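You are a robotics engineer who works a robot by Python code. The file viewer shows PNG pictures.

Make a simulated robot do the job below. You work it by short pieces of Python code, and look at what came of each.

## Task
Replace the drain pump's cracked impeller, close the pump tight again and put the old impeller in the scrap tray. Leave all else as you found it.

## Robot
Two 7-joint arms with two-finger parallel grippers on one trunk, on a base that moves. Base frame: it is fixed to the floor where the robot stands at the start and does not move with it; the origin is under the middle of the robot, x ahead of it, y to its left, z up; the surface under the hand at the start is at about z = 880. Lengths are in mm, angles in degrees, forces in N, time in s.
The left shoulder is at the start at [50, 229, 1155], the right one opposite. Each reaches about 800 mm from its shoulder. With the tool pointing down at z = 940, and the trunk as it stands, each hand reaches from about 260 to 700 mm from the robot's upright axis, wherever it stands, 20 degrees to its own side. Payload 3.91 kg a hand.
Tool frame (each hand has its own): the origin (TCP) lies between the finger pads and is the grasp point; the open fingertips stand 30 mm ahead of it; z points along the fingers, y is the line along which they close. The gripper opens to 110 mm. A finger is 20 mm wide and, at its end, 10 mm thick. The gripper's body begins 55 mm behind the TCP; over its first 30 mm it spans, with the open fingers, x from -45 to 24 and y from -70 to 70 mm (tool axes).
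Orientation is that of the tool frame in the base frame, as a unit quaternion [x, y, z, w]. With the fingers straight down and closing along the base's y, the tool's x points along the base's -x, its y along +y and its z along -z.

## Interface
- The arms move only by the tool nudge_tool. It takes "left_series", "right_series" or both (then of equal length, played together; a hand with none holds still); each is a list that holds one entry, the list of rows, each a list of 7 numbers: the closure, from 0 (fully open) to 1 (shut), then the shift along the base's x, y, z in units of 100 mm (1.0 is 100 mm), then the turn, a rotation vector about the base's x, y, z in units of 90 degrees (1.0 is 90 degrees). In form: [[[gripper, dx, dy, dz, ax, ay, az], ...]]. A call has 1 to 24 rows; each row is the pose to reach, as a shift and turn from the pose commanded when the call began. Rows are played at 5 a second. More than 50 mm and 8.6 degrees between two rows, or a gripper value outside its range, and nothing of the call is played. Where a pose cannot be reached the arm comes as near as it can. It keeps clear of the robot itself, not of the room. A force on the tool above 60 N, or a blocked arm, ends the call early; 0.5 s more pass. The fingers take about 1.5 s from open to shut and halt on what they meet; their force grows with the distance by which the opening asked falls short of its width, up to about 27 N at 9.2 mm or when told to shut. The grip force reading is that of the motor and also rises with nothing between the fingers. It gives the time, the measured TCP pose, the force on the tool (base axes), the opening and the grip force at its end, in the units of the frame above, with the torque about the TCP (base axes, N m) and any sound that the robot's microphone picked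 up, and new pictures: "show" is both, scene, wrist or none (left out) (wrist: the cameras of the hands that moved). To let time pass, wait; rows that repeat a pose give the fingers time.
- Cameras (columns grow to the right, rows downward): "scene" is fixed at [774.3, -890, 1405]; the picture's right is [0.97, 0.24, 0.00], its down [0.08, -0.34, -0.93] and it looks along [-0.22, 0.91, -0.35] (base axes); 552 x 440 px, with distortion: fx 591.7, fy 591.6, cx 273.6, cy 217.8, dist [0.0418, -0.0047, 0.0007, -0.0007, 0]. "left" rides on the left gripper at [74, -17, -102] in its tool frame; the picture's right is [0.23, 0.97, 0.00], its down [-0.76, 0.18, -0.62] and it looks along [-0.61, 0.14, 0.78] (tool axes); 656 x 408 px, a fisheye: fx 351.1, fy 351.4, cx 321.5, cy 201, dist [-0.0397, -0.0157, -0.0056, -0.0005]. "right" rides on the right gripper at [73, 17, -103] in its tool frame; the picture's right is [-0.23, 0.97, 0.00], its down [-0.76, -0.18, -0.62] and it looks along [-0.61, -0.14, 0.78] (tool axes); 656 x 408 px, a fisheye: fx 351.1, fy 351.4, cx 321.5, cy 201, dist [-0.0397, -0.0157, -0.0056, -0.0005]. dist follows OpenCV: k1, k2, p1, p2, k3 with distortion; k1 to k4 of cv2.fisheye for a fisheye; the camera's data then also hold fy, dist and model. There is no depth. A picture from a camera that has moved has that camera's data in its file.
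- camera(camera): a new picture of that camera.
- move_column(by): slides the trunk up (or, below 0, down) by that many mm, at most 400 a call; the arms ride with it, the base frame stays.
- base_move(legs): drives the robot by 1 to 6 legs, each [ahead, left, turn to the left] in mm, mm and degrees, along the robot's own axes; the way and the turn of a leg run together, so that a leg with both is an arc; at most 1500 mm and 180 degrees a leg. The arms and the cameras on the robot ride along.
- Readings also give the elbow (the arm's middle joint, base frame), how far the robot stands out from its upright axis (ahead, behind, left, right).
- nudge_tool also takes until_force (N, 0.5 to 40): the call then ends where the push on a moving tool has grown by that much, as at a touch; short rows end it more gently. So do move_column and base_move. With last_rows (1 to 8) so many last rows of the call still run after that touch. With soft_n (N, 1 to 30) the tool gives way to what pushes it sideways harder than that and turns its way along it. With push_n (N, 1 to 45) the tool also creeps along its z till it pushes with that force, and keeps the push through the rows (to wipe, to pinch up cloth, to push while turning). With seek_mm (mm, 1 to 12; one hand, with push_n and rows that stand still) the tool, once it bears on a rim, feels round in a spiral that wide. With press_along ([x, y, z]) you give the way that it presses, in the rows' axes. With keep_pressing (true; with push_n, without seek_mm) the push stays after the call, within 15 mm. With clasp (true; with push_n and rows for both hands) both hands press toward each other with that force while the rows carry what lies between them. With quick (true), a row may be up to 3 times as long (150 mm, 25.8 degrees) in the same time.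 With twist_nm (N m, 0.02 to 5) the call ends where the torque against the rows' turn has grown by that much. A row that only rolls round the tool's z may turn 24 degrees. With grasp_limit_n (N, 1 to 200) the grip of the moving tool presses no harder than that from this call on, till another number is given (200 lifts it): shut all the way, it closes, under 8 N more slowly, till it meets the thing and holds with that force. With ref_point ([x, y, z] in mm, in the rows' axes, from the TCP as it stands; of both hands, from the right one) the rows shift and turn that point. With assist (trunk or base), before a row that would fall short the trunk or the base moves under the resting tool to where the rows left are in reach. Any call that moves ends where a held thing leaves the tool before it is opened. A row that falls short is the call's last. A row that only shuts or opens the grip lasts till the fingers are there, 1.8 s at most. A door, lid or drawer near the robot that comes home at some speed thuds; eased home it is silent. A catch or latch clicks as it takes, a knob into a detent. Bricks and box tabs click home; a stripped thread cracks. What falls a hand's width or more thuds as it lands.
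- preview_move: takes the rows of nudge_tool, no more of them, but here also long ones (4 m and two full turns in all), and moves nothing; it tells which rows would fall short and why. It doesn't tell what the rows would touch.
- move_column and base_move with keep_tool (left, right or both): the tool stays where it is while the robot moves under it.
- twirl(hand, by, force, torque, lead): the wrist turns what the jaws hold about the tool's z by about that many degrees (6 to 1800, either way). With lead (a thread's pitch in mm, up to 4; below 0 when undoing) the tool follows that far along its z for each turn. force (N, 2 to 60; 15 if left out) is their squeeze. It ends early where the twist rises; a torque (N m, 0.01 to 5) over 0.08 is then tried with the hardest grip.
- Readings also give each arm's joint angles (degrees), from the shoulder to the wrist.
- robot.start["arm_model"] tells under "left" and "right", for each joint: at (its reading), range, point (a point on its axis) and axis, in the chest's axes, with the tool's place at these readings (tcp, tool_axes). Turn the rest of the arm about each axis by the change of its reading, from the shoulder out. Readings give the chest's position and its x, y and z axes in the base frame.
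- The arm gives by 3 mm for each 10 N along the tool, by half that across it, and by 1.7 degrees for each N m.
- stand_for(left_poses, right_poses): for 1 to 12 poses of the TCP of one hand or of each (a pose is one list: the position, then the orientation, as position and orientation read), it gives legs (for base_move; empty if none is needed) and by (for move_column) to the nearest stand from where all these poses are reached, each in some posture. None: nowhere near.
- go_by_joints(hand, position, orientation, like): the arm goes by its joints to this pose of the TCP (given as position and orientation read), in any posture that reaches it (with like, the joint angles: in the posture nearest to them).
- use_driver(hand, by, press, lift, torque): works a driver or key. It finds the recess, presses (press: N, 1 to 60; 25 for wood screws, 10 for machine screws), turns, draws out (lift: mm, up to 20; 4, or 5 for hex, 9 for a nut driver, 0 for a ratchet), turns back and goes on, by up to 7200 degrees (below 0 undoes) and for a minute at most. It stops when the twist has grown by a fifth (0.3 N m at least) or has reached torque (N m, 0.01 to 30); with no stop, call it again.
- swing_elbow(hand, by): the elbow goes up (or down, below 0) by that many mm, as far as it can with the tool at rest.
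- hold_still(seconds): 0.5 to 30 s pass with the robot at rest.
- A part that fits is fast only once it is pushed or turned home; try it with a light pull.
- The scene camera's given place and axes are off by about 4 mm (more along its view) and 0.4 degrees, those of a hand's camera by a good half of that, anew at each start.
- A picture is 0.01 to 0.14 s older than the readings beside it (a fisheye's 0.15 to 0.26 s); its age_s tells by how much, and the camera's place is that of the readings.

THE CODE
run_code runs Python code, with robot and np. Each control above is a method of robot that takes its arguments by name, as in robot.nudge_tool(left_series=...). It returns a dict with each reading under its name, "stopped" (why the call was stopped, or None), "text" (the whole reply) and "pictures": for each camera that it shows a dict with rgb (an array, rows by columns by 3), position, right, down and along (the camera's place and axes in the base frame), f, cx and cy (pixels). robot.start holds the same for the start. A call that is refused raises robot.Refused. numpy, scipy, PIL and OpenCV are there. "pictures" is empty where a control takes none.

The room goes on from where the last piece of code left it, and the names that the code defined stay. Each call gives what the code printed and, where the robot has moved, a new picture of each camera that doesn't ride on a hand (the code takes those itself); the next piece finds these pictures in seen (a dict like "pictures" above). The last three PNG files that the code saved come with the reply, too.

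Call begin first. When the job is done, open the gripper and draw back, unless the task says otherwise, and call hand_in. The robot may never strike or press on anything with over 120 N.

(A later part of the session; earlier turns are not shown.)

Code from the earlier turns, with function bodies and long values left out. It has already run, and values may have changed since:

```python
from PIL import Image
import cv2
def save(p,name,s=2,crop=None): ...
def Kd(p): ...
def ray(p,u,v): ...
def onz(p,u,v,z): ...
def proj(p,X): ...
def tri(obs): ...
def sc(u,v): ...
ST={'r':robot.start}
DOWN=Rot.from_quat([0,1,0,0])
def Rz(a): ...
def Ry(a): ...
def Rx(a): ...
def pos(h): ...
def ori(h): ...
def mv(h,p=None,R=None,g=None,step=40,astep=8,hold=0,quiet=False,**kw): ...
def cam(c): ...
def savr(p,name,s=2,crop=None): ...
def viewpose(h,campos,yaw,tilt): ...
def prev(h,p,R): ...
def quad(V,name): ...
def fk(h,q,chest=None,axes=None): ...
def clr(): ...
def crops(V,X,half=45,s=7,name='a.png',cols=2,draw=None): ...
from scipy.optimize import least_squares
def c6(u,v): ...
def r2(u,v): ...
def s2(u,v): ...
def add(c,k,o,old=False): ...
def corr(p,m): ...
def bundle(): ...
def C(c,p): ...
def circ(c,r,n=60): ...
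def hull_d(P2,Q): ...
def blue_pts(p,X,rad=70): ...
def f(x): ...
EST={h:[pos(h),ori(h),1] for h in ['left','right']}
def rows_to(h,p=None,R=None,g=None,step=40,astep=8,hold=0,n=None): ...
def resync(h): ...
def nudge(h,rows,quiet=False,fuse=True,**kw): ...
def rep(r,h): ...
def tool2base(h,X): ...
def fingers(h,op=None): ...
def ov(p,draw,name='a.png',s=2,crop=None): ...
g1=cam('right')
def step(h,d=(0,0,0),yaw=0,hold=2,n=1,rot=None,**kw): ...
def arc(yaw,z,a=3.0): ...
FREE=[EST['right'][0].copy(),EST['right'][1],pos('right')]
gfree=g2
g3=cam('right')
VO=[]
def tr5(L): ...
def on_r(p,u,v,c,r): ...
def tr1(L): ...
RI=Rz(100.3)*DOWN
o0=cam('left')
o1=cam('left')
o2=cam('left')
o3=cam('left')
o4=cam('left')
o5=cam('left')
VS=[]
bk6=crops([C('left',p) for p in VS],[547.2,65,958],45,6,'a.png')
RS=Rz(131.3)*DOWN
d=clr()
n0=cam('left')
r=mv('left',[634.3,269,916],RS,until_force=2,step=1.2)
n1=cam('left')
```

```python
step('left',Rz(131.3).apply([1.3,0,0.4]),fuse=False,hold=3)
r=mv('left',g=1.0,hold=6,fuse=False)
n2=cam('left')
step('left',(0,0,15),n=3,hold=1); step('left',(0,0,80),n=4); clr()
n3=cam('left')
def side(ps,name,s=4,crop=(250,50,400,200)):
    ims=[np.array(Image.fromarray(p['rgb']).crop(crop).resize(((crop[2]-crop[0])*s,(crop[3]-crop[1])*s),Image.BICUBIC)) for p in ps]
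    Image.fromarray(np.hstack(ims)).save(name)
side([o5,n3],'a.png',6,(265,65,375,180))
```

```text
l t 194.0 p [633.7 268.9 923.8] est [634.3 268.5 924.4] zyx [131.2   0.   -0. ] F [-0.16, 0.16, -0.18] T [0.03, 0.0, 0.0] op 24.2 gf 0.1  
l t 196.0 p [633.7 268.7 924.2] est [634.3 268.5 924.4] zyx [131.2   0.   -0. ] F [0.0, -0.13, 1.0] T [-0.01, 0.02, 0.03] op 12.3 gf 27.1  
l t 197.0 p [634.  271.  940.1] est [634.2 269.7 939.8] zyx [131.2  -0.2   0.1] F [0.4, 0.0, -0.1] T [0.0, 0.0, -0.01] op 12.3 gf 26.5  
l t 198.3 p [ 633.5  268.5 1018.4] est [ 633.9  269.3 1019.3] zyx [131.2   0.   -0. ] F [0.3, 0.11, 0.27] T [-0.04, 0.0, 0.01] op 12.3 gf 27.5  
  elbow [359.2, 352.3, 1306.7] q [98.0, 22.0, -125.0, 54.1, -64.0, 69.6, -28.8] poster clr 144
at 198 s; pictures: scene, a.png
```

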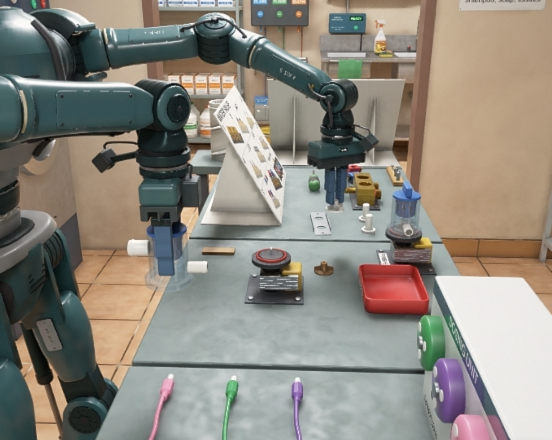

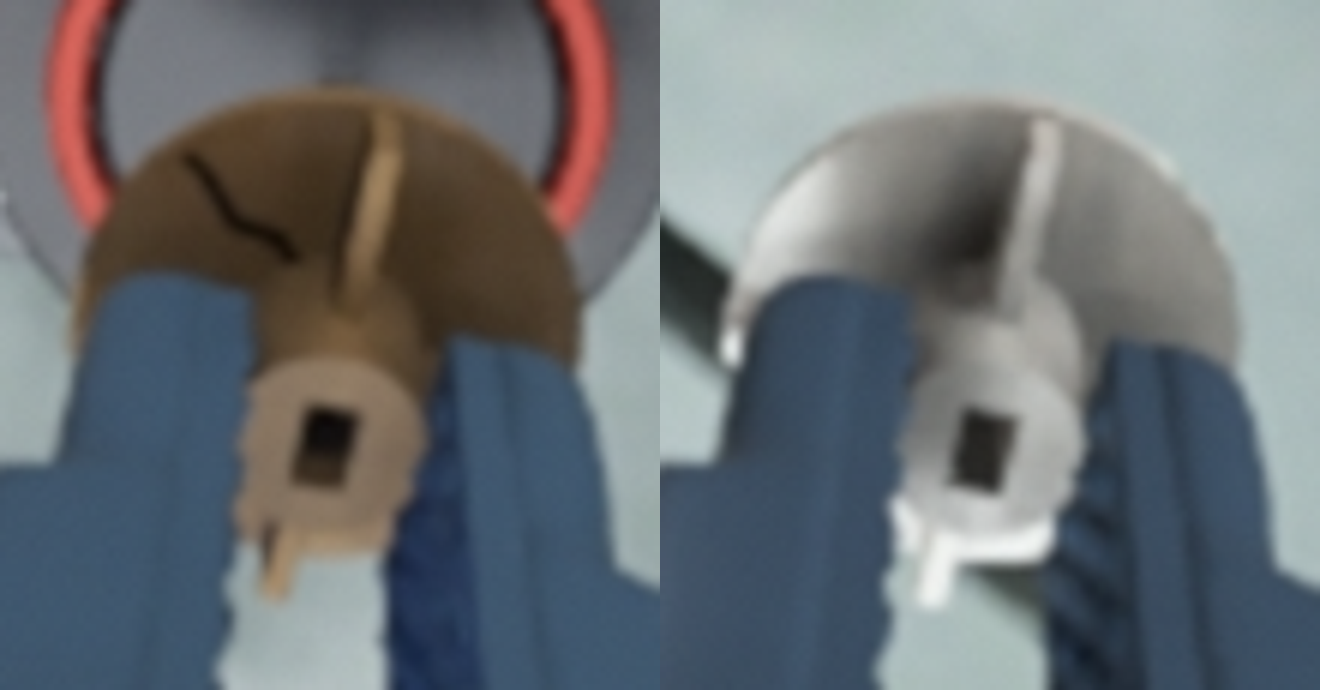

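```python
def tcp_of(p,h='left'):
    A=np.array([p['right'],p['down'],p['along']])
    return np.array(p['position'])+CAMTCP[h]@A
_p=cam('left'); _A=np.array([_p['right'],_p['down'],_p['along']])
CAMTCP={'left':_A@(pos('left')-_p['position'])}
_p=cam('right'); _A=np.array([_p['right'],_p['down'],_p['along']]); CAMTCP['right']=_A@(pos('right')-_p['position'])
def ring(p,h='left',r=None,z=None):
    q=C(h,p); im=cv2.resize(p['rgb'],None,fx=4,fy=4,interpolation=cv2.INTER_CUBIC).astype(float)
    red=(im[...,0]-im[...,1])/(im[...,0]+im[...,1]+30)
    c0=np.array([547.2,65,952.]); pts=[]
    from scipy.ndimage import map_coordinates
    for a in np.arange(0,360,4.):
        rr=np.linspace(19,33,141); X=c0+np.c_[rr*np.cos(np.radians(a)),rr*np.sin(np.radians(a)),0*rr]
        uv=proj(q,X); v=map_coordinates(red,[(uv[:,1]+.5)*4-.5,(uv[:,0]+.5)*4-.5],order=1)
        rd=map_coordinates(im[...,0]-im[...,1],[(uv[:,1]+.5)*4-.5,(uv[:,0]+.5)*4-.5],order=1)
        k=rd.argmax()
        if rd[k]<80 or v[k]<.28: continue
        j=k+np.argmax(rd[k:]<rd[k]/2)
        if j>k: pts.append(uv[j])
    pts=np.array(pts)
    def f(x): return hull_d(proj(q,circ([x[0],x[1],x[2] if z is None else z],x[3] if r is None else r,120)),pts)
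    s=least_squares(f,[547.2,65,952,27],loss='cauchy',f_scale=.4)
    return s.x,len(pts),np.median(abs(s.fun))
for p in VO+VS: print(ring(p,z=952))
mv('left',[600,160,1040],Rz(115)*DOWN); mv('left',[546.6,65.5,1040],RI,hold=1); mv('left',[546.6,65.5,1015.5],RI,step=10,hold=3)
n4=cam('left')
RR=np.mean([ring(p,z=952)[0][3] for p in VO+VS]); print(RR)
for nm,p in [('o1',o1),('o2',o2),('o3',o3),('o4',o4),('o5',o5),('n4',n4)]:
    x,n,e=ring(p,r=RR); x2,_,_=ring(p,r=RR,z=952); print(nm,x[:3]-tcp_of(p),n,round(e,2),x2[:2]-tcp_of(p)[:2],tcp_of(p))
side([o3,n4],'a.png',4,(240,20,400,200))
```

```text
(array([547.22,  64.66, 952.02,  28.11]), 90, np.float64(0.09585035016479981))
(array([547.08,  65.3 , 952.  ,  27.99]), 90, np.float64(0.17273159883166977))
(array([547.63,  64.68, 951.97,  27.88]), 90, np.float64(0.1878906007396779))
(array([547.39,  65.92, 951.97,  28.03]), 90, np.float64(0.10943506639077327))
(array([547.06,  65.23, 952.  ,  27.89]), 90, np.float64(0.1662903672165824))
(array([547.38,  64.32, 952.  ,  27.83]), 90, np.float64(0.19192680351575575))
(array([545.88,  64.34, 952.  ,  27.84]), 90, np.float64(0.08169750051933988))
l t 199.4 p [ 599.9  160.4 1037.7] est [ 600.   160.1 1039.4] zyx [114.9   0.    0.2] F [-0.1, -0.2, -0.3] T [-0.04, -0.01, 0.0] op 12.3 gf 27.3  
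l t 200.6 p [ 548.5   67.4 1039.9] est [ 547.    65.9 1040. ] zyx [100.4   0.2  -0.4] F [-0.3, 1.0, -0.1] T [-0.03, 0.01, 0.01] op 12.3 gf 27.9  
l t 201.8 p [ 546.2   66.1 1015.1] est [ 546.5   65.6 1015.4] zyx [100.4   0.2  -0.4] F [0.22, -0.03, -0.23] T [-0.01, 0.01, -0.01] op 12.3 gf 26.9  
27.93726798227693
o1 [ -0.34  -0.91 -42.74] 59 0.3 [-0.42 -0.79] [548.11  64.58 995.16]
o2 [  0.58  -1.31 -44.91] 63 0.33 [ 0.65 -1.51] [546.53  66.25 996.17]
o3 [  1.37  -1.99 -62.84] 59 0.3 [ 1.46 -2.18] [ 545.91   65.09 1014.02]
o4 [  1.61  -1.74 -68.92] 59 0.26 [ 1.67 -1.84] [ 545.49   66.16 1020.45]
o5 [  1.14  -1.61 -94.54] 59 0.21 [ 1.23 -1.84] [ 546.19   66.55 1045.33]
n4 [  0.64  -1.3  -63.44] 60 0.33 [ 0.73 -1.49] [ 547.16   66.   1014.67]
at 202 s; pictures: scene, a.png
```

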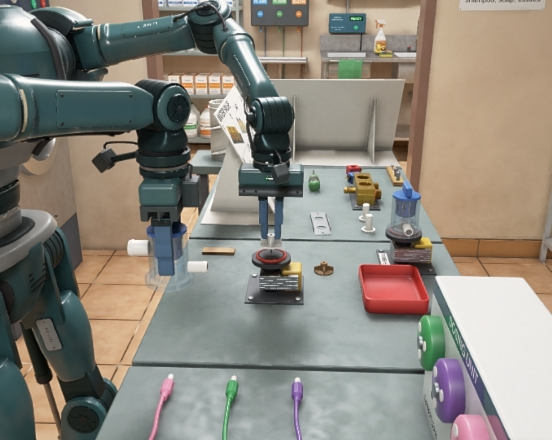

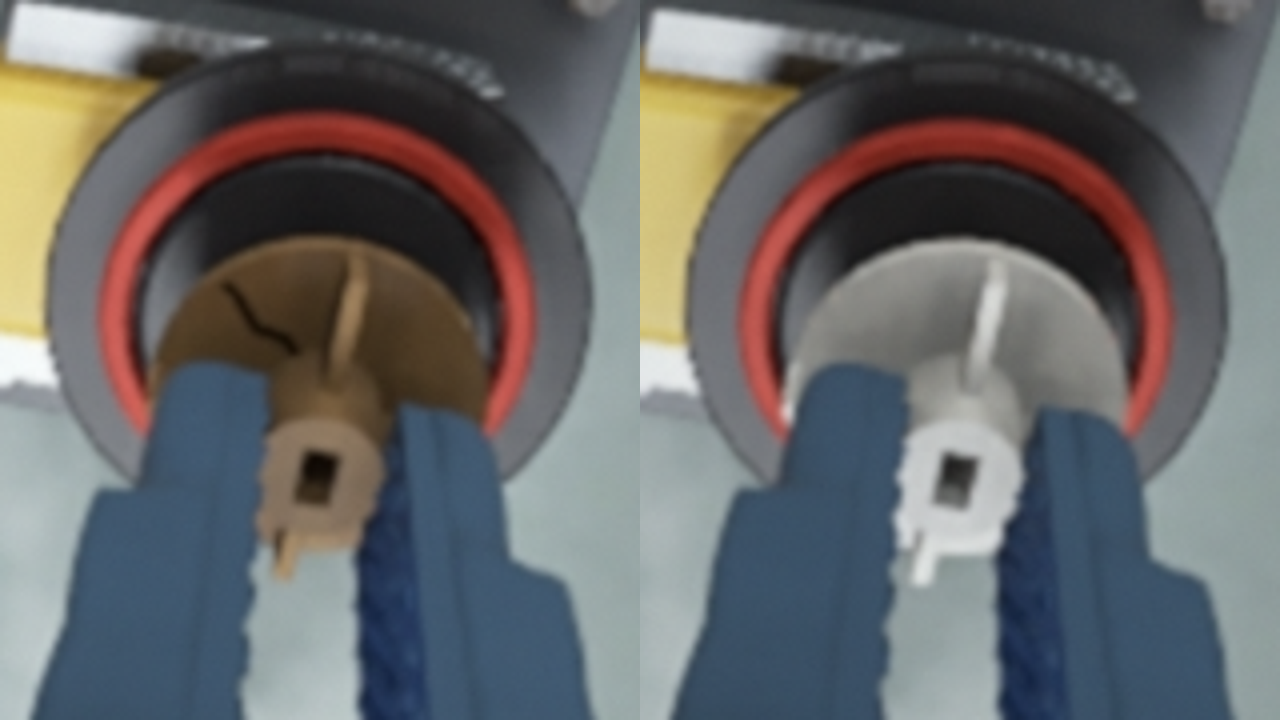

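```python
for i in range(10):
    r=step('left',(0,0,-2),n=2,fuse=False,until_force=3)
    if r['stopped']: break
n5=cam('left'); x,n,e=ring(n5,r=RR); print(x[:3]-tcp_of(n5))
side([o2,n5],'a.png',4,(240,20,400,200)); save(cam('scene'),'s.png',8,(235,200,315,300))
```

```text
l t 202.8 p [ 545.6   65.8 1012.7] est [ 546.5   65.6 1013.4] zyx [100.4   0.2  -0.4] F [0.2, -0.11, -0.17] T [0.01, 0.01, -0.01] op 12.3 gf 27.5  
l t 203.8 p [ 546.1   66.6 1010.3] est [ 546.5   65.6 1011.4] zyx [100.4   0.2  -0.4] F [0.22, -0.27, 0.09] T [-0.04, -0.02, -0.01] op 12.3 gf 27.2  
l t 204.8 p [ 547.3   65.2 1010.6] est [ 546.5   65.6 1009.4] zyx [100.4   0.2  -0.4] F [-0.48, -0.05, 0.01] T [0.04, 0.05, 0.01] op 12.3 gf 26.9  
l t 205.8 p [ 546.3   66.  1007.3] est [ 546.5   65.6 1007.4] zyx [100.4   0.   -0.4] F [0.71, 0.16, 0.23] T [0.01, -0.07, 0.01] op 12.3 gf 27.0  
l t 206.8 p [ 546.    65.7 1005.5] est [ 546.5   65.6 1005.4] zyx [100.6  -0.   -0.3] F [2.74, 0.22, 0.46] T [0.02, -0.11, 0.02] op 12.3 gf 27.1  
l t 207.8 p [ 545.5   65.6 1004.1] est [ 546.5   65.6 1003.4] zyx [100.6  -0.   -0.3] F [2.46, 0.74, 0.38] T [0.04, -0.13, 0.01] op 12.3 gf 26.8  
l t 208.8 p [ 546.5   65.5 1002.1] est [ 546.5   65.6 1001.4] zyx [100.6  -0.   -0.3] F [2.82, 0.42, 0.32] T [0.04, -0.15, 0.02] op 12.3 gf 27.1  
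l t 209.8 p [545.2  65.1 999.7] est [546.5  65.6 999.4] zyx [100.4  -0.   -0.2] F [2.99, 0.49, 0.35] T [0.01, -0.1, 0.01] op 12.3 gf 26.6  
l t 210.8 p [546.2  66.3 999.9] est [546.5  65.6 997.4] zyx [100.6  -0.   -0.3] F [3.26, 0.31, 1.07] T [0.04, -0.12, 0.02] op 12.3 gf 26.8  
l t 212.0 p [547.4  66.6 997.1] est [547.4  66.6 997.1] zyx [100.4   0.1  -0.2] F [1.1, 0.5, 1.2] T [0.05, -0.07, 0.02] op 12.3 gf 27.0 stopped in row 3 (left hand): the force on the tool changed by as much as was asked; the commanded pose now lies on the row's line, as far along as the tool got ["stopped in row 3 (left hand): the force on the tool changed by as much as was asked; the commanded pose now lies on the row's line, as far along as the tool got"]
[  0.71  -0.72 -45.24]
at 212 s; pictures: scene, a.png, s.png
```

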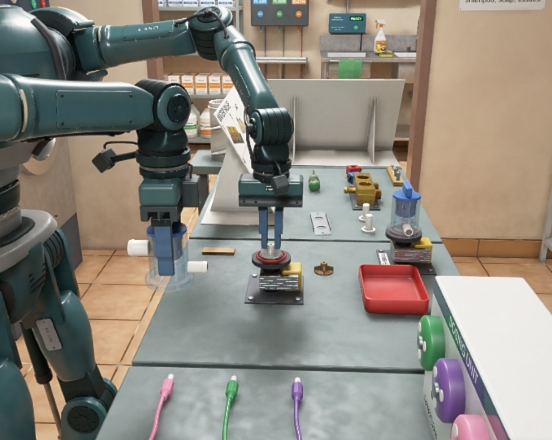

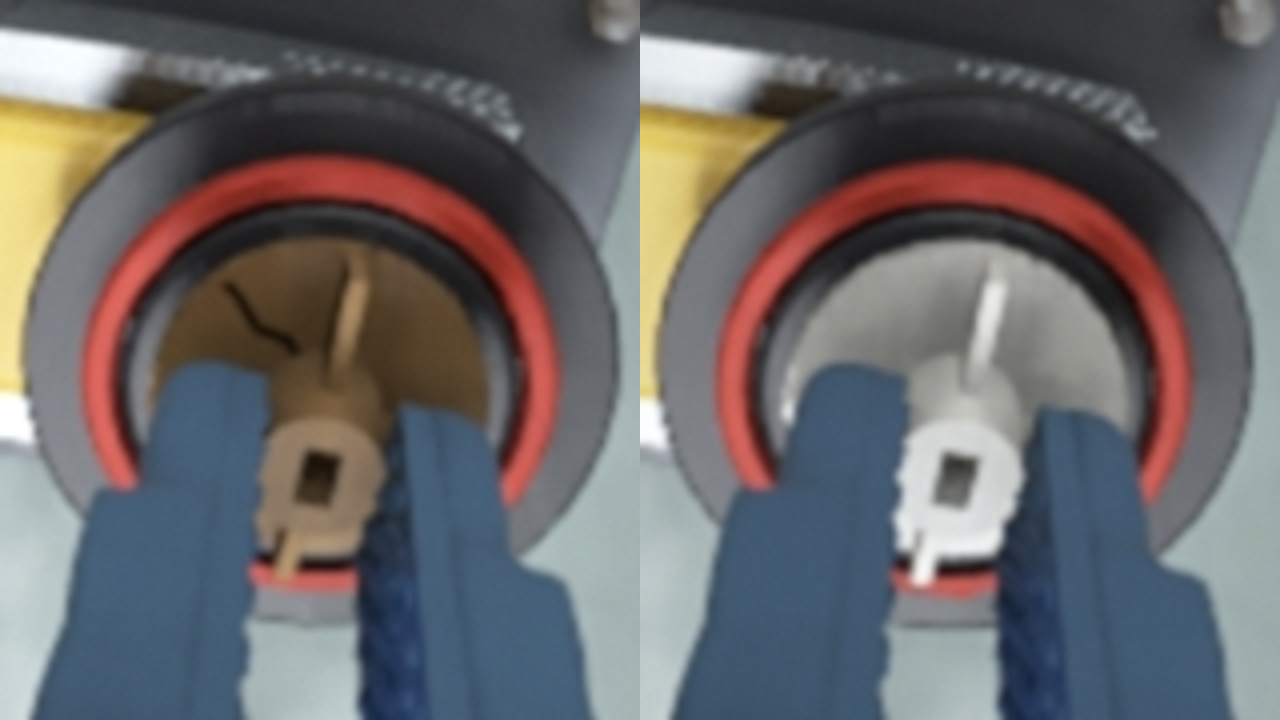

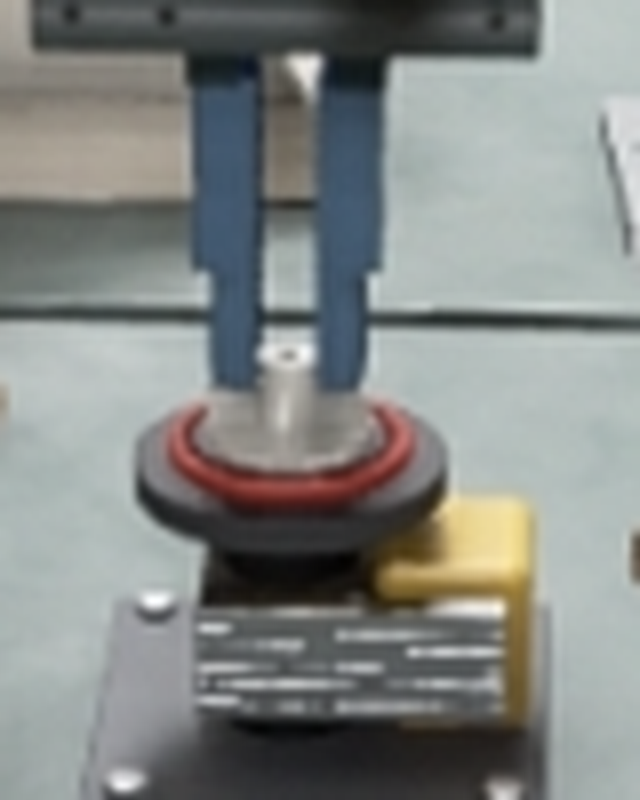

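```python
for i in range(4):
    r=step('left',(0,0,-1.2),fuse=False)
    if r['left_mean force'][2]>9: break
n6=cam('left'); x,n,e=ring(n6,r=RR); print(x[:3]-tcp_of(n6))
step('left',(0,0,1.2*(i+1)),fuse=False)
mv('left',g=0.75,hold=4,fuse=False)
step('left',(0,0,19),n=3,hold=3); n7=cam('left')
side([o0,n7],'a.png',4,(240,20,400,200)); save(cam('scene'),'s.png',8,(235,200,315,300))
```

```text
l t 212.6 p [547.4  66.6 997. ] est [547.4  66.6 995.9] zyx [100.4   0.1  -0.2] F [-0.25, 0.64, 3.04] T [0.02, -0.05, -0.02] op 12.3 gf 27.2  
l t 213.3 p [547.3  66.5 997. ] est [547.4  66.6 994.7] zyx [100.6  -0.   -0.2] F [-0.52, 0.68, 4.91] T [0.03, -0.08, 0.02] op 12.3 gf 27.4  
l t 214.0 p [547.3  66.5 997. ] est [547.4  66.6 993.5] zyx [100.6  -0.   -0.2] F [-0.44, 0.87, 5.75] T [0.05, -0.04, 0.02] op 12.3 gf 26.6  
l t 214.7 p [547.3  66.5 997. ] est [547.4  66.6 992.3] zyx [100.6  -0.   -0.3] F [-0.95, 1.18, 8.41] T [0.03, -0.05, 0.0] op 12.3 gf 27.5  
[  0.76  -0.72 -45.22]
l t 215.4 p [547.4  66.6 997.1] est [547.4  66.6 997.1] zyx [100.4   0.2  -0.4] F [0.41, 0.08, 0.52] T [-0.01, 0.0, -0.03] op 12.3 gf 26.5  
l t 216.8 p [547.5  66.5 997.1] est [547.4  66.6 997.1] zyx [100.4   0.3  -0.4] F [0.17, 0.0, 0.08] T [-0.02, 0.03, -0.01] op 27.4 gf 0.2  
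l t 218.1 p [ 545.6   66.5 1016.4] est [ 546.5   66.6 1016.2] zyx [100.6   0.2  -0.4] F [-0.1, 0.29, 0.0] T [-0.02, 0.0, 0.0] op 27.4 gf 0.1
at 218 s; pictures: scene, a.png, s.png
```

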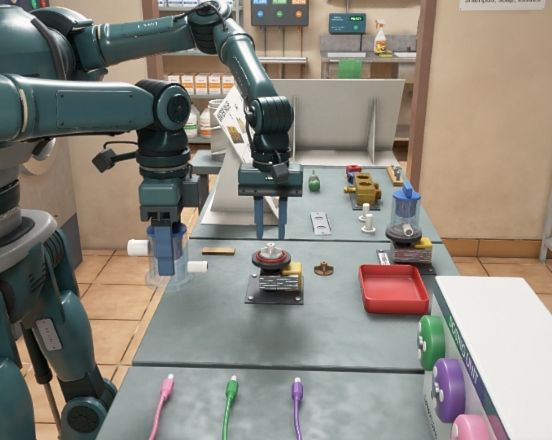

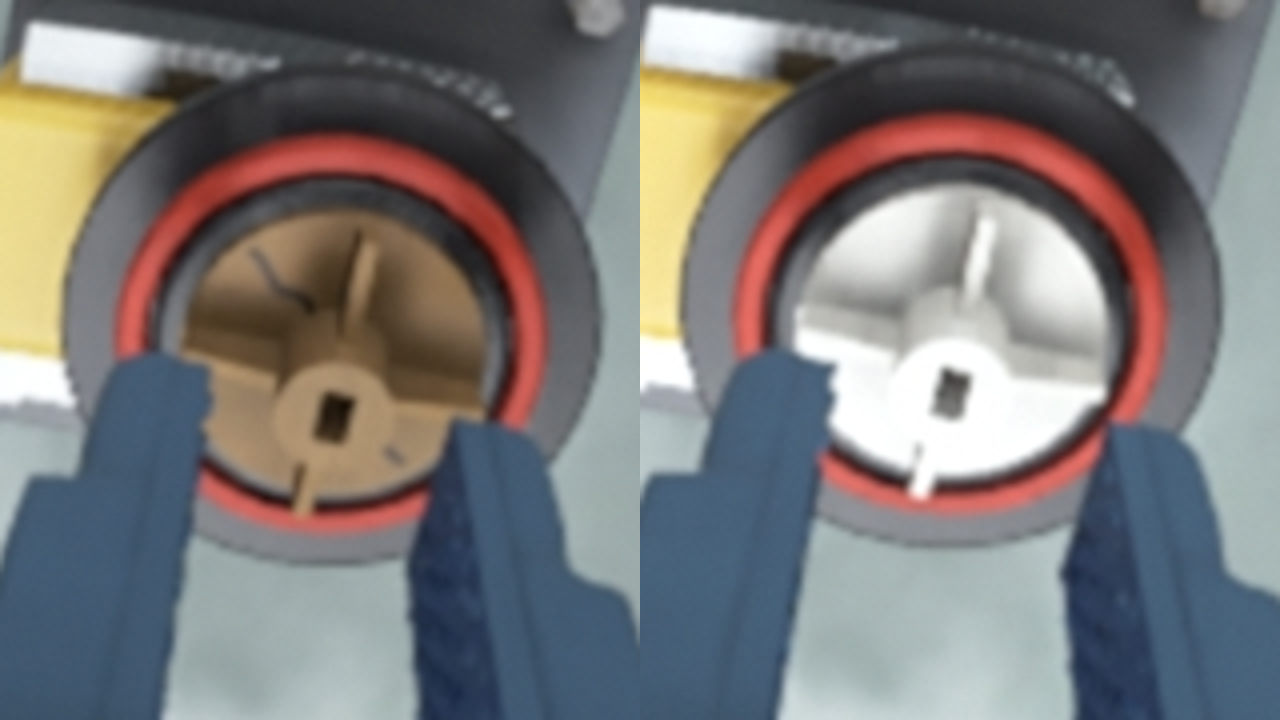

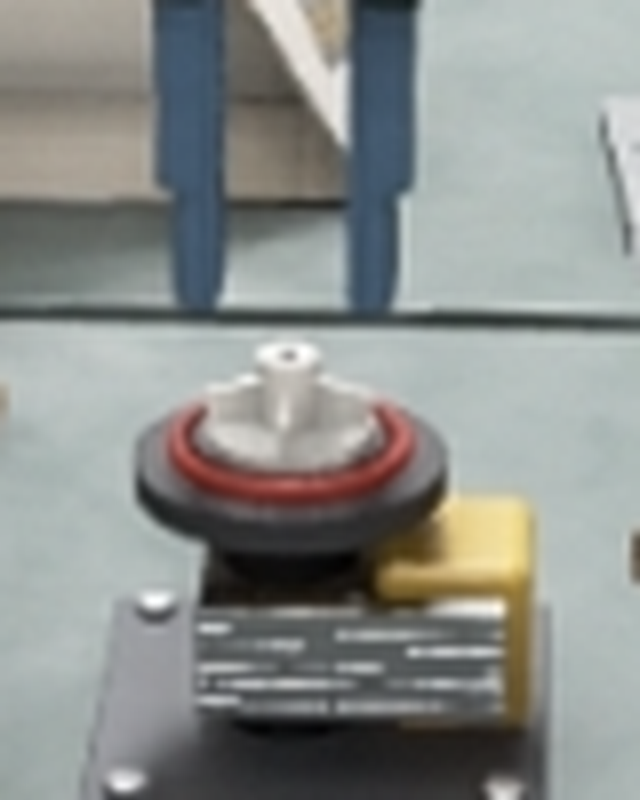

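```python
step('left',(0,0,60),n=2)
mv('left',[560,310,1220],Rz(30)*DOWN); clr()
print(EST['right'][0],pos('right'),FREE[0])
mv('right',[550.1,64.6,1071.1],FREE[1],step=25,hold=3,fuse=False)
h0=cam('right')
side([g3,h0],'a.png',4,(235,0,400,160))
```

```text
l t 219.0 p [ 545.4   66.6 1076.8] est [ 546.1   66.6 1076.4] zyx [100.5   0.1  -0.2] F [-0.06, 0.1, 0.26] T [-0.01, 0.01, 0.0] op 27.4 gf 0.1  
l t 221.4 p [ 561.7  309.5 1220.2] est [ 560.4  309.9 1220. ] zyx [30.3  0.1 -0.4] F [0.3, -0.2, 0.0] T [0.01, -0.02, 0.02] op 27.4 gf 0.0  
  elbow [286.4, 422.8, 1386.9] q [117.3, 40.2, -110.8, 75.1, -69.2, 92.8, -123.2] poster clr 224
[ 470. -200. 1075.] [ 467.7 -199.9 1076.5] [ 550.12   64.57 1009.14]
r t 224.6 p [ 546.6   66.3 1072.1] est [ 550.1   64.6 1071.1] zyx [12.7 -0.2  0. ] F [0.56, 0.08, -1.17] T [0.01, -0.02, 0.0] op 54.5 gf 26.6
at 225 s; pictures: scene, a.png
```

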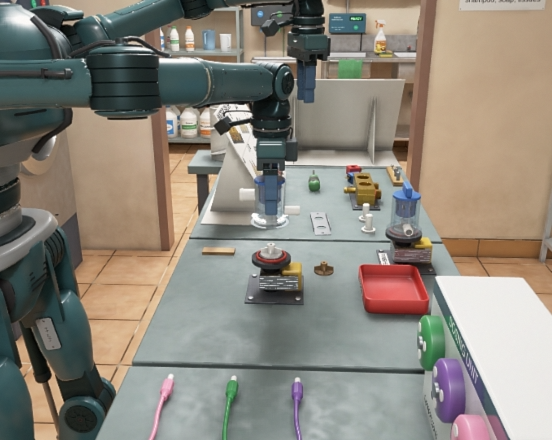

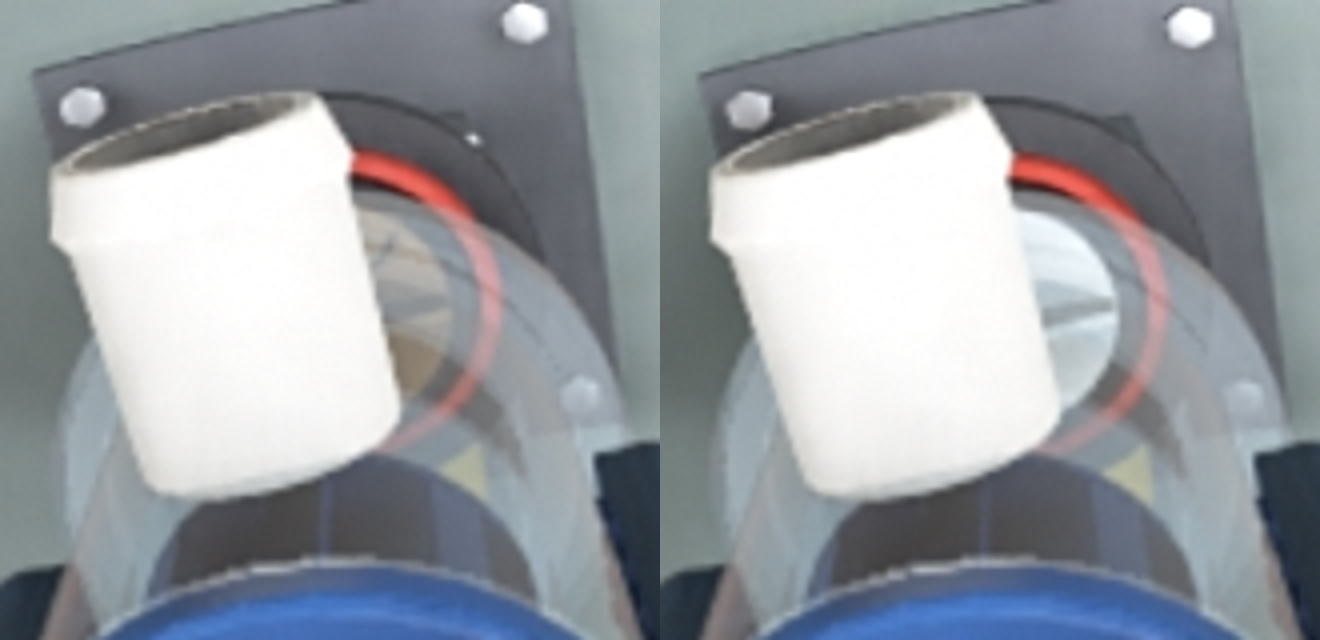

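```python
step('right',(0.9,0.9,0),fuse=False)
r=step('right',(0,0,-45),n=9,fuse=False,until_force=3)
if not r['stopped']: r=step('right',(0,0,-16),n=8,fuse=False,until_force=3)
h1=cam('right')
side([gfree,h1],'a.png',4,(215,0,410,160))
```

```text
r t 225.3 p [ 549.3   68.6 1071.5] est [ 551.    65.5 1071.1] zyx [12.7 -0.2  0. ] F [-0.2, 0.38, -1.22] T [-0.01, -0.02, 0.01] op 54.5 gf 26.0  
r t 227.7 p [ 548.4   65.5 1028.2] est [ 551.    65.5 1026.1] zyx [12.7 -0.2  0. ] F [0.0, -0.14, -1.18] T [0.04, -0.03, 0.0] op 54.5 gf 26.6  
r t 230.1 p [ 548.4   67.4 1013.5] est [ 551.    65.5 1010.1] zyx [12.7 -0.2  0. ] F [0.06, -0.18, -1.3] T [-0.03, 0.03, -0.01] op 54.5 gf 26.2
at 230 s; pictures: scene, a.png
```

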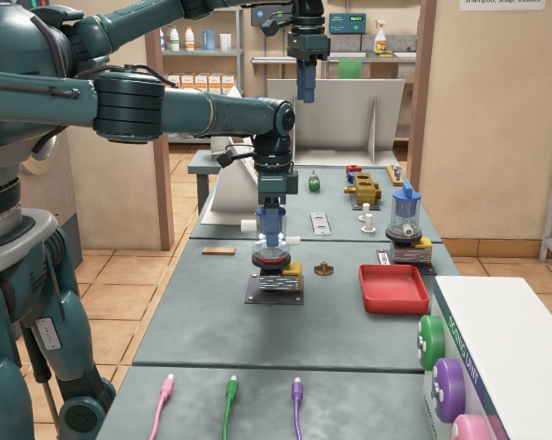

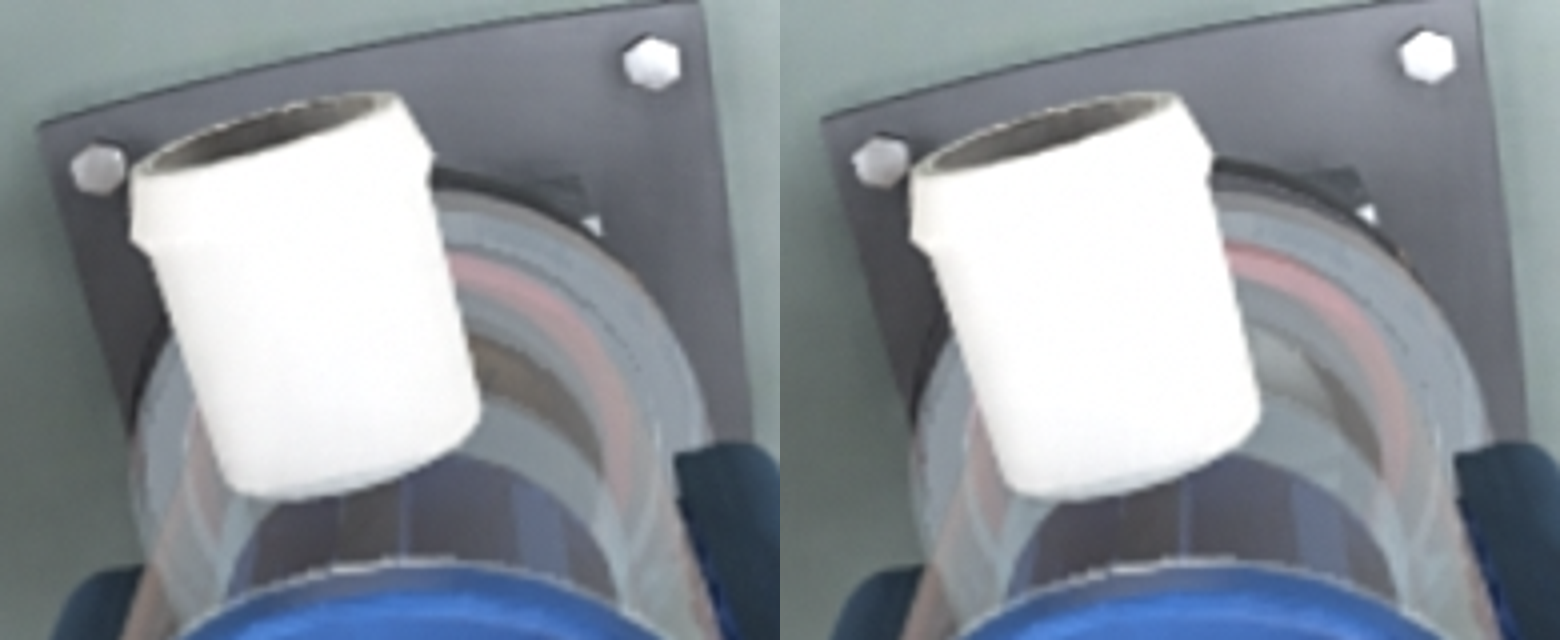

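```python
for i in range(8):
    r=step('right',(0,0,-1.3),fuse=False)
    if r['right_mean force'][2]>3.5: break
h2=cam('right')
side([gfree,h2],'a.png',4,(215,0,410,160)); save(cam('scene'),'s.png',8,(235,200,315,300))
```

```text
r t 231.1 p [ 548.    66.7 1010.6] est [ 551.    65.5 1008.8] zyx [12.7 -0.2  0. ] F [-0.34, -0.16, -1.33] T [-0.01, 0.0, 0.01] op 54.5 gf 26.7  
r t 231.8 p [ 549.7   67.7 1010.2] est [ 551.    65.5 1007.5] zyx [12.7 -0.2  0. ] F [-0.05, 0.45, -0.91] T [0.01, 0.0, 0.02] op 54.5 gf 26.9  
r t 232.5 p [ 547.9   67.  1007.9] est [ 551.    65.5 1006.2] zyx [12.7 -0.2  0. ] F [0.24, -0.13, -0.33] T [-0.04, 0.0, -0.02] op 54.5 gf 27.2  
r t 233.2 p [ 547.9   67.1 1007.9] est [ 551.    65.5 1004.9] zyx [12.9 -0.1 -0.2] F [-0.35, 0.12, 2.0] T [-0.1, -0.08, 0.0] op 54.5 gf 27.0  
r t 233.9 p [ 547.8   67.1 1007.8] est [ 551.    65.5 1003.6] zyx [12.9 -0.2 -0.1] F [-0.08, -0.06, 4.45] T [-0.07, 0.0, 0.0] op 54.5 gf 27.0
at 234 s; pictures: scene, a.png, s.png
```

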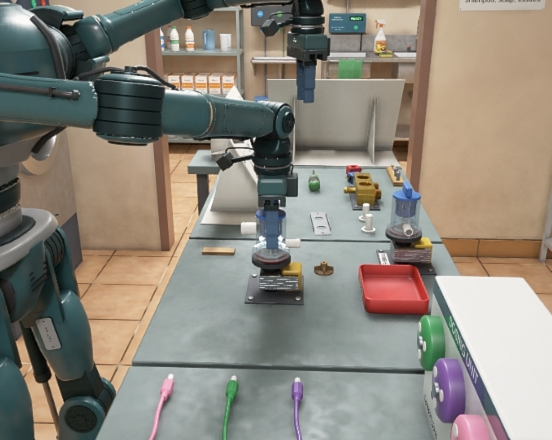

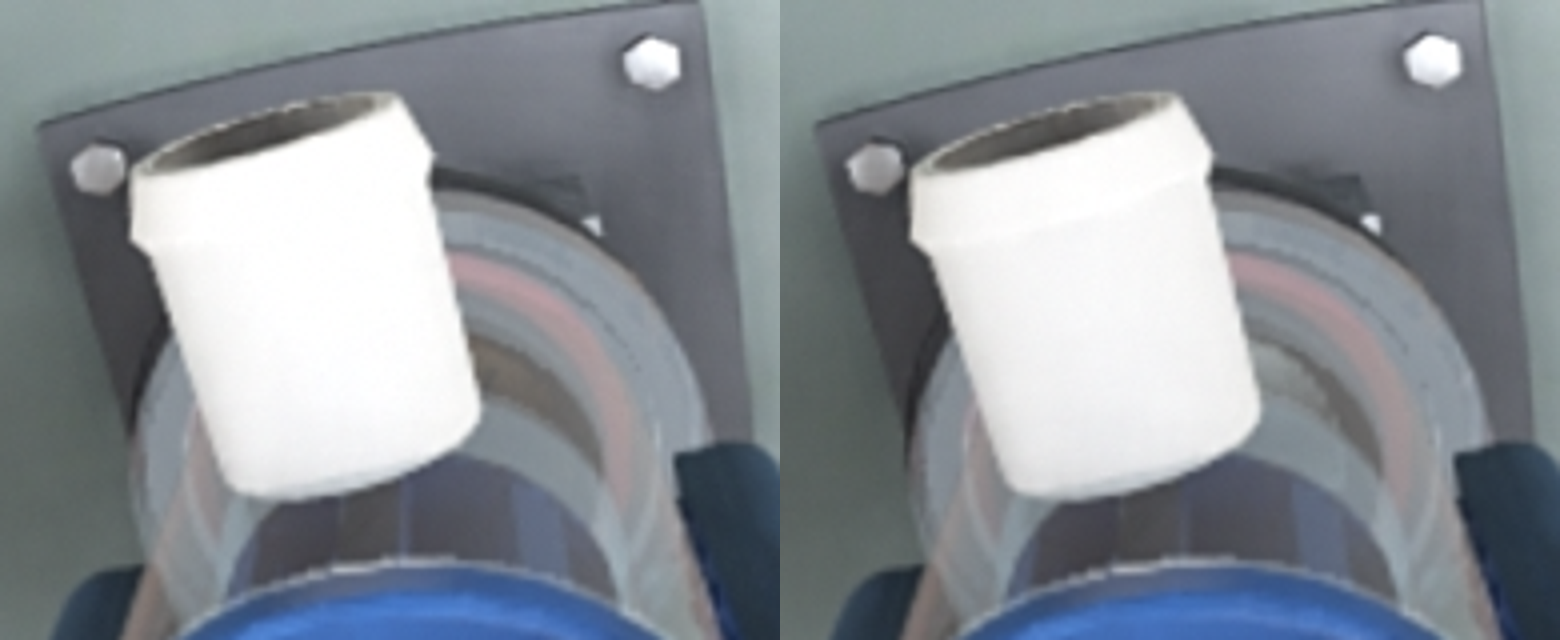

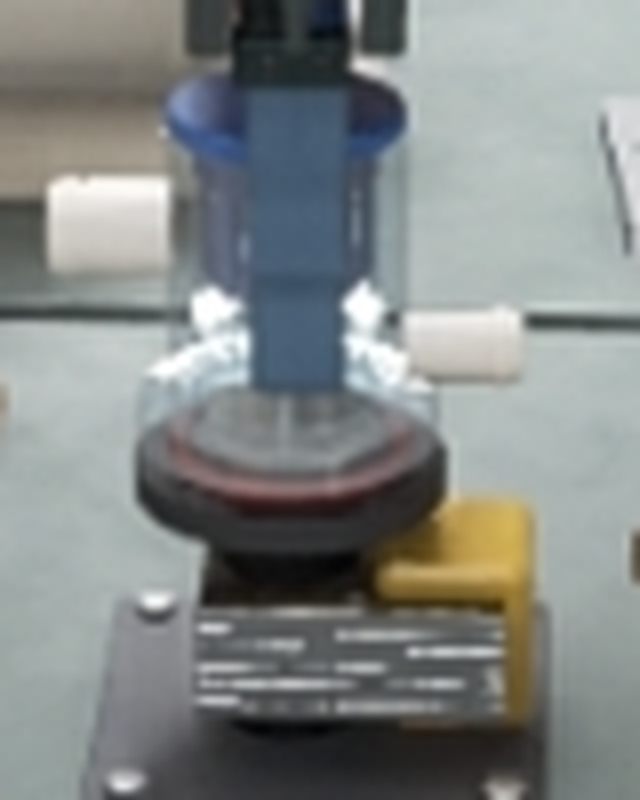

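```python
AXR=EST['right'][0][:2]-Rz(13).apply([3,0,0])[:2]; YAW=13.; Z=EST['right'][0][2]-0.7
def turn(n,dy,lim=0.3):
    global YAW,Z,AXR
    for i in range(n):
        YAW+=dy; Z+=dy*4.5/360
        r=mv('right',*arc(YAW,Z),hold=2,fuse=False,twist_nm=0.5)
        F=np.array(r['right_mean force']); AXR=AXR+np.clip(F[:2]*0.12,-.5,.5)
        if r['stopped'] or abs(r['right_ft_torque'][2])>lim: return r
    return r
r=turn(8,-7)
step('right',(0,0,6),n=3,fuse=False)
```

```text
r t 234.6 p [ 549.4   62.6 1006.7] est [ 551.1   65.1 1002.8] zyx [ 6.  -0.2 -0.2] F [2.08, -3.98, 2.96] T [-0.05, 0.12, 0.06] op 54.5 gf 27.4  
r t 235.3 p [ 549.4   62.3 1006.6] est [ 551.3   64.3 1002.7] zyx [-1.3 -0.2 -0.2] F [1.99, -2.45, 2.46] T [-0.01, 0.08, 0.07] op 54.5 gf 27.0  
r t 236.0 p [ 550.1   63.5 1007.1] est [ 551.5   63.6 1002.6] zyx [-8.3 -0.1 -0.1] F [2.26, -1.64, 2.53] T [0.03, -0.01, 0.04] op 54.5 gf 26.9  
r t 236.7 p [ 550.    63.1 1007. ] est [ 551.7   63.1 1002.6] zyx [-15.1  -0.2  -0.4] F [2.21, -2.58, 2.38] T [-0.02, 0.07, 0.08] op 54.5 gf 27.2  
r t 237.4 p [ 548.9   63.4 1005.1] est [ 551.9   62.4 1002.5] zyx [-22.3  -0.2  -0.3] F [2.51, -1.55, 2.89] T [0.05, 0.06, 0.02] op 54.5 gf 26.7  
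r t 238.1 p [ 548.8   63.1 1005. ] est [ 552.    61.9 1002.4] zyx [-29.3  -0.1  -0.3] F [0.67, -1.34, 2.76] T [-0.04, -0.02, 0.05] op 54.5 gf 27.0  
r t 238.8 p [ 548.6   62.9 1004.9] est [ 551.9   61.4 1002.3] zyx [-36.4  -0.   -0.3] F [0.79, -1.48, 3.2] T [-0.04, 0.01, 0.05] op 54.5 gf 27.0  
r t 239.5 p [ 548.6   61.3 1004.9] est [ 551.8   61.  1002.2] zyx [-43.    0.   -0.4] F [0.34, -1.32, 3.07] T [-0.05, 0.02, 0.04] op 54.5 gf 27.4  
r t 240.6 p [ 548.6   61.3 1004.9] est [ 551.8   61.  1008.2] zyx [-43.    0.   -0.4] F [0.46, 0.48, -11.19] T [0.03, -0.11, -0.05] op 54.5 gf 26.6
at 241 s; pictures: scene
```

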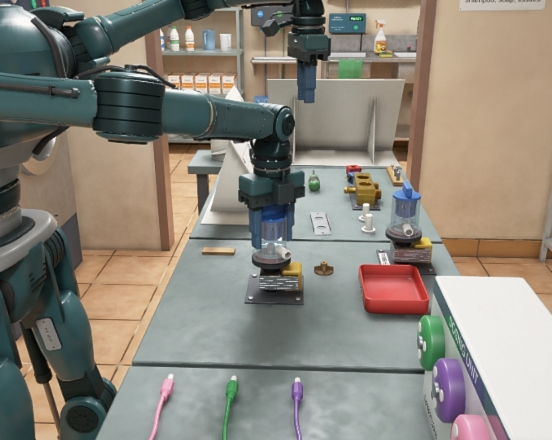

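```python
step('right',(0,0,-6),n=3,fuse=False)
r=turn(13,-7.5)
if not r['stopped'] and r['right_ft_torque'][2]<0.3: r=turn(9,-3,lim=0.45)
print(YAW)
```

```text
r t 241.7 p [ 548.6   61.3 1004.9] est [ 551.8   61.  1002.2] zyx [-43.    0.   -0.4] F [-1.19, -0.92, 0.66] T [-0.07, 0.06, 0.0] op 54.5 gf 26.3  
r t 242.4 p [ 548.4   61.1 1004.8] est [ 551.5   60.5 1002.1] zyx [-50.4   0.1  -0.2] F [-1.07, 0.8, 2.07] T [-0.04, -0.01, 0.03] op 54.5 gf 27.0  
r t 243.1 p [ 548.1   60.9 1004.6] est [ 551.1   60.4 1002. ] zyx [-58.2   0.1  -0.4] F [-0.99, 1.37, 4.89] T [-0.04, -0.31, -0.05] op 54.5 gf 27.5  
r t 243.8 p [ 548.7   61.4 1004.5] est [ 550.6   60.4 1001.9] zyx [-65.5  -0.1  -0.3] F [-1.09, -0.09, 3.22] T [-0.15, 0.43, 0.05] op 54.5 gf 27.3  
r t 244.6 p [ 548.3   61.3 1004.4] est [ 550.1   60.2 1001.8] zyx [-73.3   0.   -0.3] F [-0.63, 0.54, 2.83] T [-0.17, 0.66, 0.03] op 54.5 gf 26.8  
r t 245.2 p [ 546.2   60.9 1004.8] est [ 549.7   60.2 1001.7] zyx [-80.7  -0.   -0.2] F [1.16, 1.58, 2.65] T [0.02, 0.27, 0.0] op 54.5 gf 26.9  
r t 245.9 p [ 545.8   60.9 1004.7] est [ 549.4   60.4 1001.6] zyx [-88.5   0.1  -0.2] F [2.36, 0.44, 2.69] T [0.3, -0.53, -0.03] op 54.5 gf 26.9  
r t 246.6 p [ 547.5   62.2 1004.2] est [ 549.3   60.4 1001.5] zyx [-95.8   0.   -0.2] F [2.77, -0.74, 2.98] T [-0.03, -0.15, -0.02] op 54.5 gf 27.2  
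r t 247.3 p [ 547.2   62.2 1004. ] est [ 549.2   60.4 1001.5] zyx [-103.2    0.    -0.2] F [2.62, 0.51, 2.21] T [0.21, -0.06, 0.02] op 54.5 gf 26.6  
r t 248.0 p [ 544.8   63.  1004.2] est [ 549.2   60.6 1001.4] zyx [-110.5    0.    -0.2] F [1.19, -0.33, 1.2] T [-0.03, -0.15, -0.02] op 54.5 gf 27.1  
r t 248.7 p [ 544.5   63.2 1004.1] est [ 549.    60.7 1001.3] zyx [-118.4    0.1   -0.1] F [-0.18, -2.12, 2.79] T [0.16, -0.09, 0.0] op 54.5 gf 27.2  
r t 249.4 p [ 545.5   62.1 1003.4] est [ 548.6   60.7 1001.2] zyx [-125.7    0.1   -0.1] F [-0.3, -0.86, 2.97] T [-0.16, -0.04, -0.07] op 54.5 gf 27.0  
r t 250.1 p [ 545.3   62.3 1003.2] est [ 548.3   60.8 1001.1] zyx [-133.1    0.1   -0. ] F [0.27, -0.07, 2.2] T [0.08, -0.09, 0.02] op 54.5 gf 27.0  
r t 250.8 p [ 545.    62.5 1003.1] est [ 548.    61.1 1001. ] zyx [-140.8   -0.    -0.1] F [0.11, -0.46, 0.22] T [0.04, -0.02, 0.04] op 54.5 gf 27.7  
r t 251.5 p [ 545.4   63.5 1003.3] est [ 548.    61.1 1000.9] zyx [-143.6    0.1   -0. ] F [-0.42, -0.41, 2.0] T [0.06, 0.28, 0.04] op 54.5 gf 27.0  
r t 252.2 p [ 545.4   63.7 1003.2] est [ 547.8   61.2 1000.9] zyx [-146.8    0.1   -0. ] F [0.44, -0.03, 2.33] T [0.01, 0.25, 0.04] op 54.5 gf 26.7  
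r t 252.9 p [ 545.3   63.8 1003.2] est [ 547.8   61.4 1000.9] zyx [-149.5    0.1   -0. ] F [0.51, 0.42, 2.46] T [0.06, 0.23, 0.05] op 54.5 gf 26.9  
r t 253.6 p [ 545.2   63.9 1003.1] est [ 547.8   61.5 1000.8] zyx [-152.6    0.2   -0.1] F [0.42, 0.53, 2.43] T [0.05, 0.21, 0.05] op 54.5 gf 26.8  
r t 254.3 p [ 545.2   64.  1003.1] est [ 547.7   61.7 1000.8] zyx [-155.5    0.    -0. ] F [0.65, 0.74, 0.01] T [-0.25, 0.38, -0.03] op 54.5 gf 27.2  
r t 255.0 p [ 545.1   63.7 1003.3] est [ 547.8   62.  1000.8] zyx [-158.7    0.1   -0. ] F [-2.57, -0.94, 0.11] T [-0.07, -0.46, -0.05] op 54.5 gf 27.3  
r t 255.7 p [ 545.1   63.9 1003.3] est [ 547.4   62.  1000.7] zyx [-161.7    0.1   -0. ] F [-1.11, 0.06, -0.28] T [0.02, 0.2, 0.0] op 54.5 gf 27.2  
r t 256.4 p [ 545.    64.  1003.2] est [ 547.2   62.2 1000.7] zyx [-164.6    0.2   -0. ] F [-0.39, 0.13, -0.96] T [0.13, -0.38, -0.06] op 54.5 gf 26.8  
r t 257.1 p [ 545.    64.1 1003.2] est [ 547.1   62.3 1000.6] zyx [-167.6    0.1   -0.1] F [-0.06, 0.25, -0.38] T [0.13, 0.02, 0.04] op 54.5 gf 27.5  
-167.5
at 257 s; pictures: scene
```

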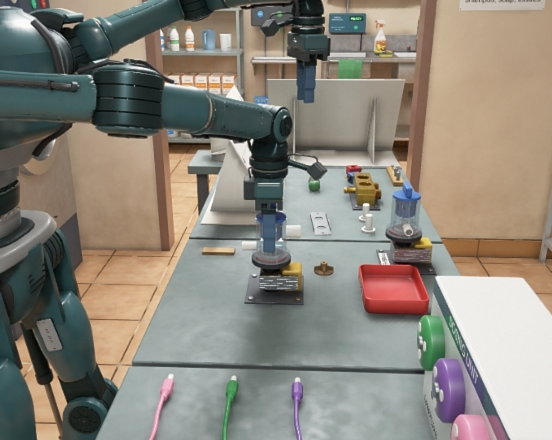

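```python
Z-=0.8
r=turn(16,-3,lim=0.4)
print(YAW)
```

```text
r t 257.8 p [ 544.6   64.7 1004. ] est [547.1  62.5 999.8] zyx [-170.6    0.1    0.1] F [-0.26, 0.64, 1.55] T [0.04, -0.26, -0.05] op 54.5 gf 26.9  
r t 258.5 p [ 544.5   64.8 1004. ] est [547.   62.8 999.8] zyx [-173.8    0.    -0. ] F [0.19, 0.53, 2.79] T [-0.07, 0.28, 0.04] op 54.5 gf 27.1  
r t 259.2 p [ 544.5   64.9 1003.9] est [547.1  63.  999.7] zyx [-176.7   -0.1    0. ] F [0.26, 0.28, 2.59] T [0.18, -0.54, -0.03] op 54.5 gf 26.8  
r t 259.9 p [ 544.5   65.1 1003.9] est [547.1  63.2 999.7] zyx [-179.5    0.    -0. ] F [0.26, 0.62, 3.08] T [-0.01, -0.22, -0.02] op 54.5 gf 27.1  
r t 260.6 p [ 544.5   65.2 1003.8] est [547.1  63.4 999.7] zyx [177.3   0.   -0. ] F [0.35, 0.82, 3.16] T [-0.09, 0.03, 0.01] op 54.5 gf 27.1  
r t 261.3 p [ 543.5   64.8 1002.6] est [547.2  63.7 999.6] zyx [174.4  -0.2   0.1] F [0.74, 0.22, 2.92] T [-0.07, -0.06, -0.03] op 54.5 gf 27.0  
r t 262.0 p [ 543.5   64.9 1002.5] est [547.3  63.8 999.6] zyx [171.9   0.   -0. ] F [0.65, -1.11, 3.17] T [-0.01, 0.05, 0.34] op 54.5 gf 26.7  
r t 262.9 p [ 543.5   64.9 1002.5] est [ 543.5   64.9 1002.5] zyx [171.4  -0.2  -0. ] F [-0.9, 0.9, 0.3] T [0.04, -0.13, -0.07] op 54.5 gf 27.2 stopped in row 2 (right hand): the torque grew by the amount asked; the commanded pose is now the measured one ['stopped in row 2 (right hand): the torque grew by the amount asked; the commanded pose is now the measured one']
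Traceback (most recent call last):
  File "code54", line 3, in <module>
    r=turn(16,-3,lim=0.4)
  File "code52", line 8, in turn
    F=np.array(r['right_mean force']); AXR=AXR+np.clip(F[:2]*0.12,-.5,.5)
               ~^^^^^^^^^^^^^^^^^^^^
KeyError: 'right_mean force'
at 263 s; pictures: scene
```

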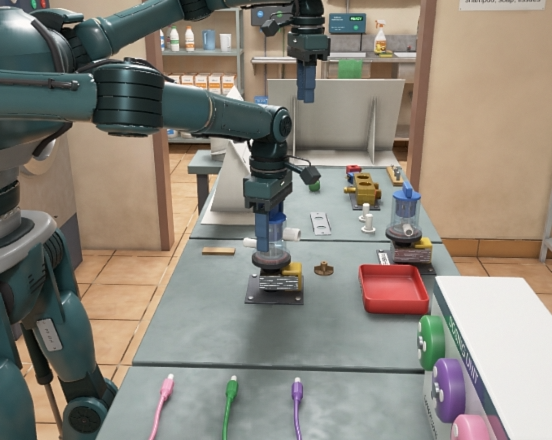

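```python
def yawof(h): return (ori(h)*DOWN.inv()).as_euler('zyx',degrees=True)[0]
for i in range(8):
    r=step('right',yaw=-0.5,fuse=False,hold=3)
    if r['stopped'] or r['right_ft_torque'][2]>0.75: break
r=robot.hold_still(seconds=1); ST['r']=r; rep(r,'right')
h3=cam('right'); side([g1,h3],'a.png',4,(215,0,410,240))
```

```text
r t 263.7 p [ 543.5   64.9 1002.5] est [ 543.5   64.9 1002.5] zyx [170.9  -0.3  -0. ] F [0.12, 0.4, 0.45] T [-0.3, 0.32, -0.01] op 54.5 gf 26.9  
r t 264.6 p [ 543.5   65.  1002.5] est [ 543.5   64.9 1002.5] zyx [170.4  -0.2  -0. ] F [0.16, -1.61, -0.12] T [0.03, 0.03, -0.01] op 54.5 gf 26.8  
r t 265.5 p [ 543.5   65.  1002.5] est [ 543.5   64.9 1002.5] zyx [170.4  -0.2  -0. ] F [0.39, -1.17, -0.09] T [-0.01, 0.02, 0.23] op 54.5 gf 27.1  
r t 266.4 p [ 543.5   64.9 1002.5] est [ 543.5   64.9 1002.5] zyx [170.4  -0.2  -0. ] F [0.29, 0.02, -2.31] T [0.0, -0.01, 0.54] op 54.5 gf 27.5  
r t 267.4 p [ 543.4   65.  1002.5] est [ 543.5   64.9 1002.5] zyx [169.9  -0.3  -0. ] F [0.19, -0.65, -0.41] T [0.01, 0.03, 0.99] op 54.2 gf 26.9  
r t 268.4 p [ 543.3   65.  1002.5] est [ 543.5   64.9 1002.5] zyx [169.8  -0.3  -0. ] F [0.44, 0.26, -0.09] T [-0.01, -0.02, 0.94] op 54.3 gf 26.4
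at 268 s; pictures: scene, a.png
```

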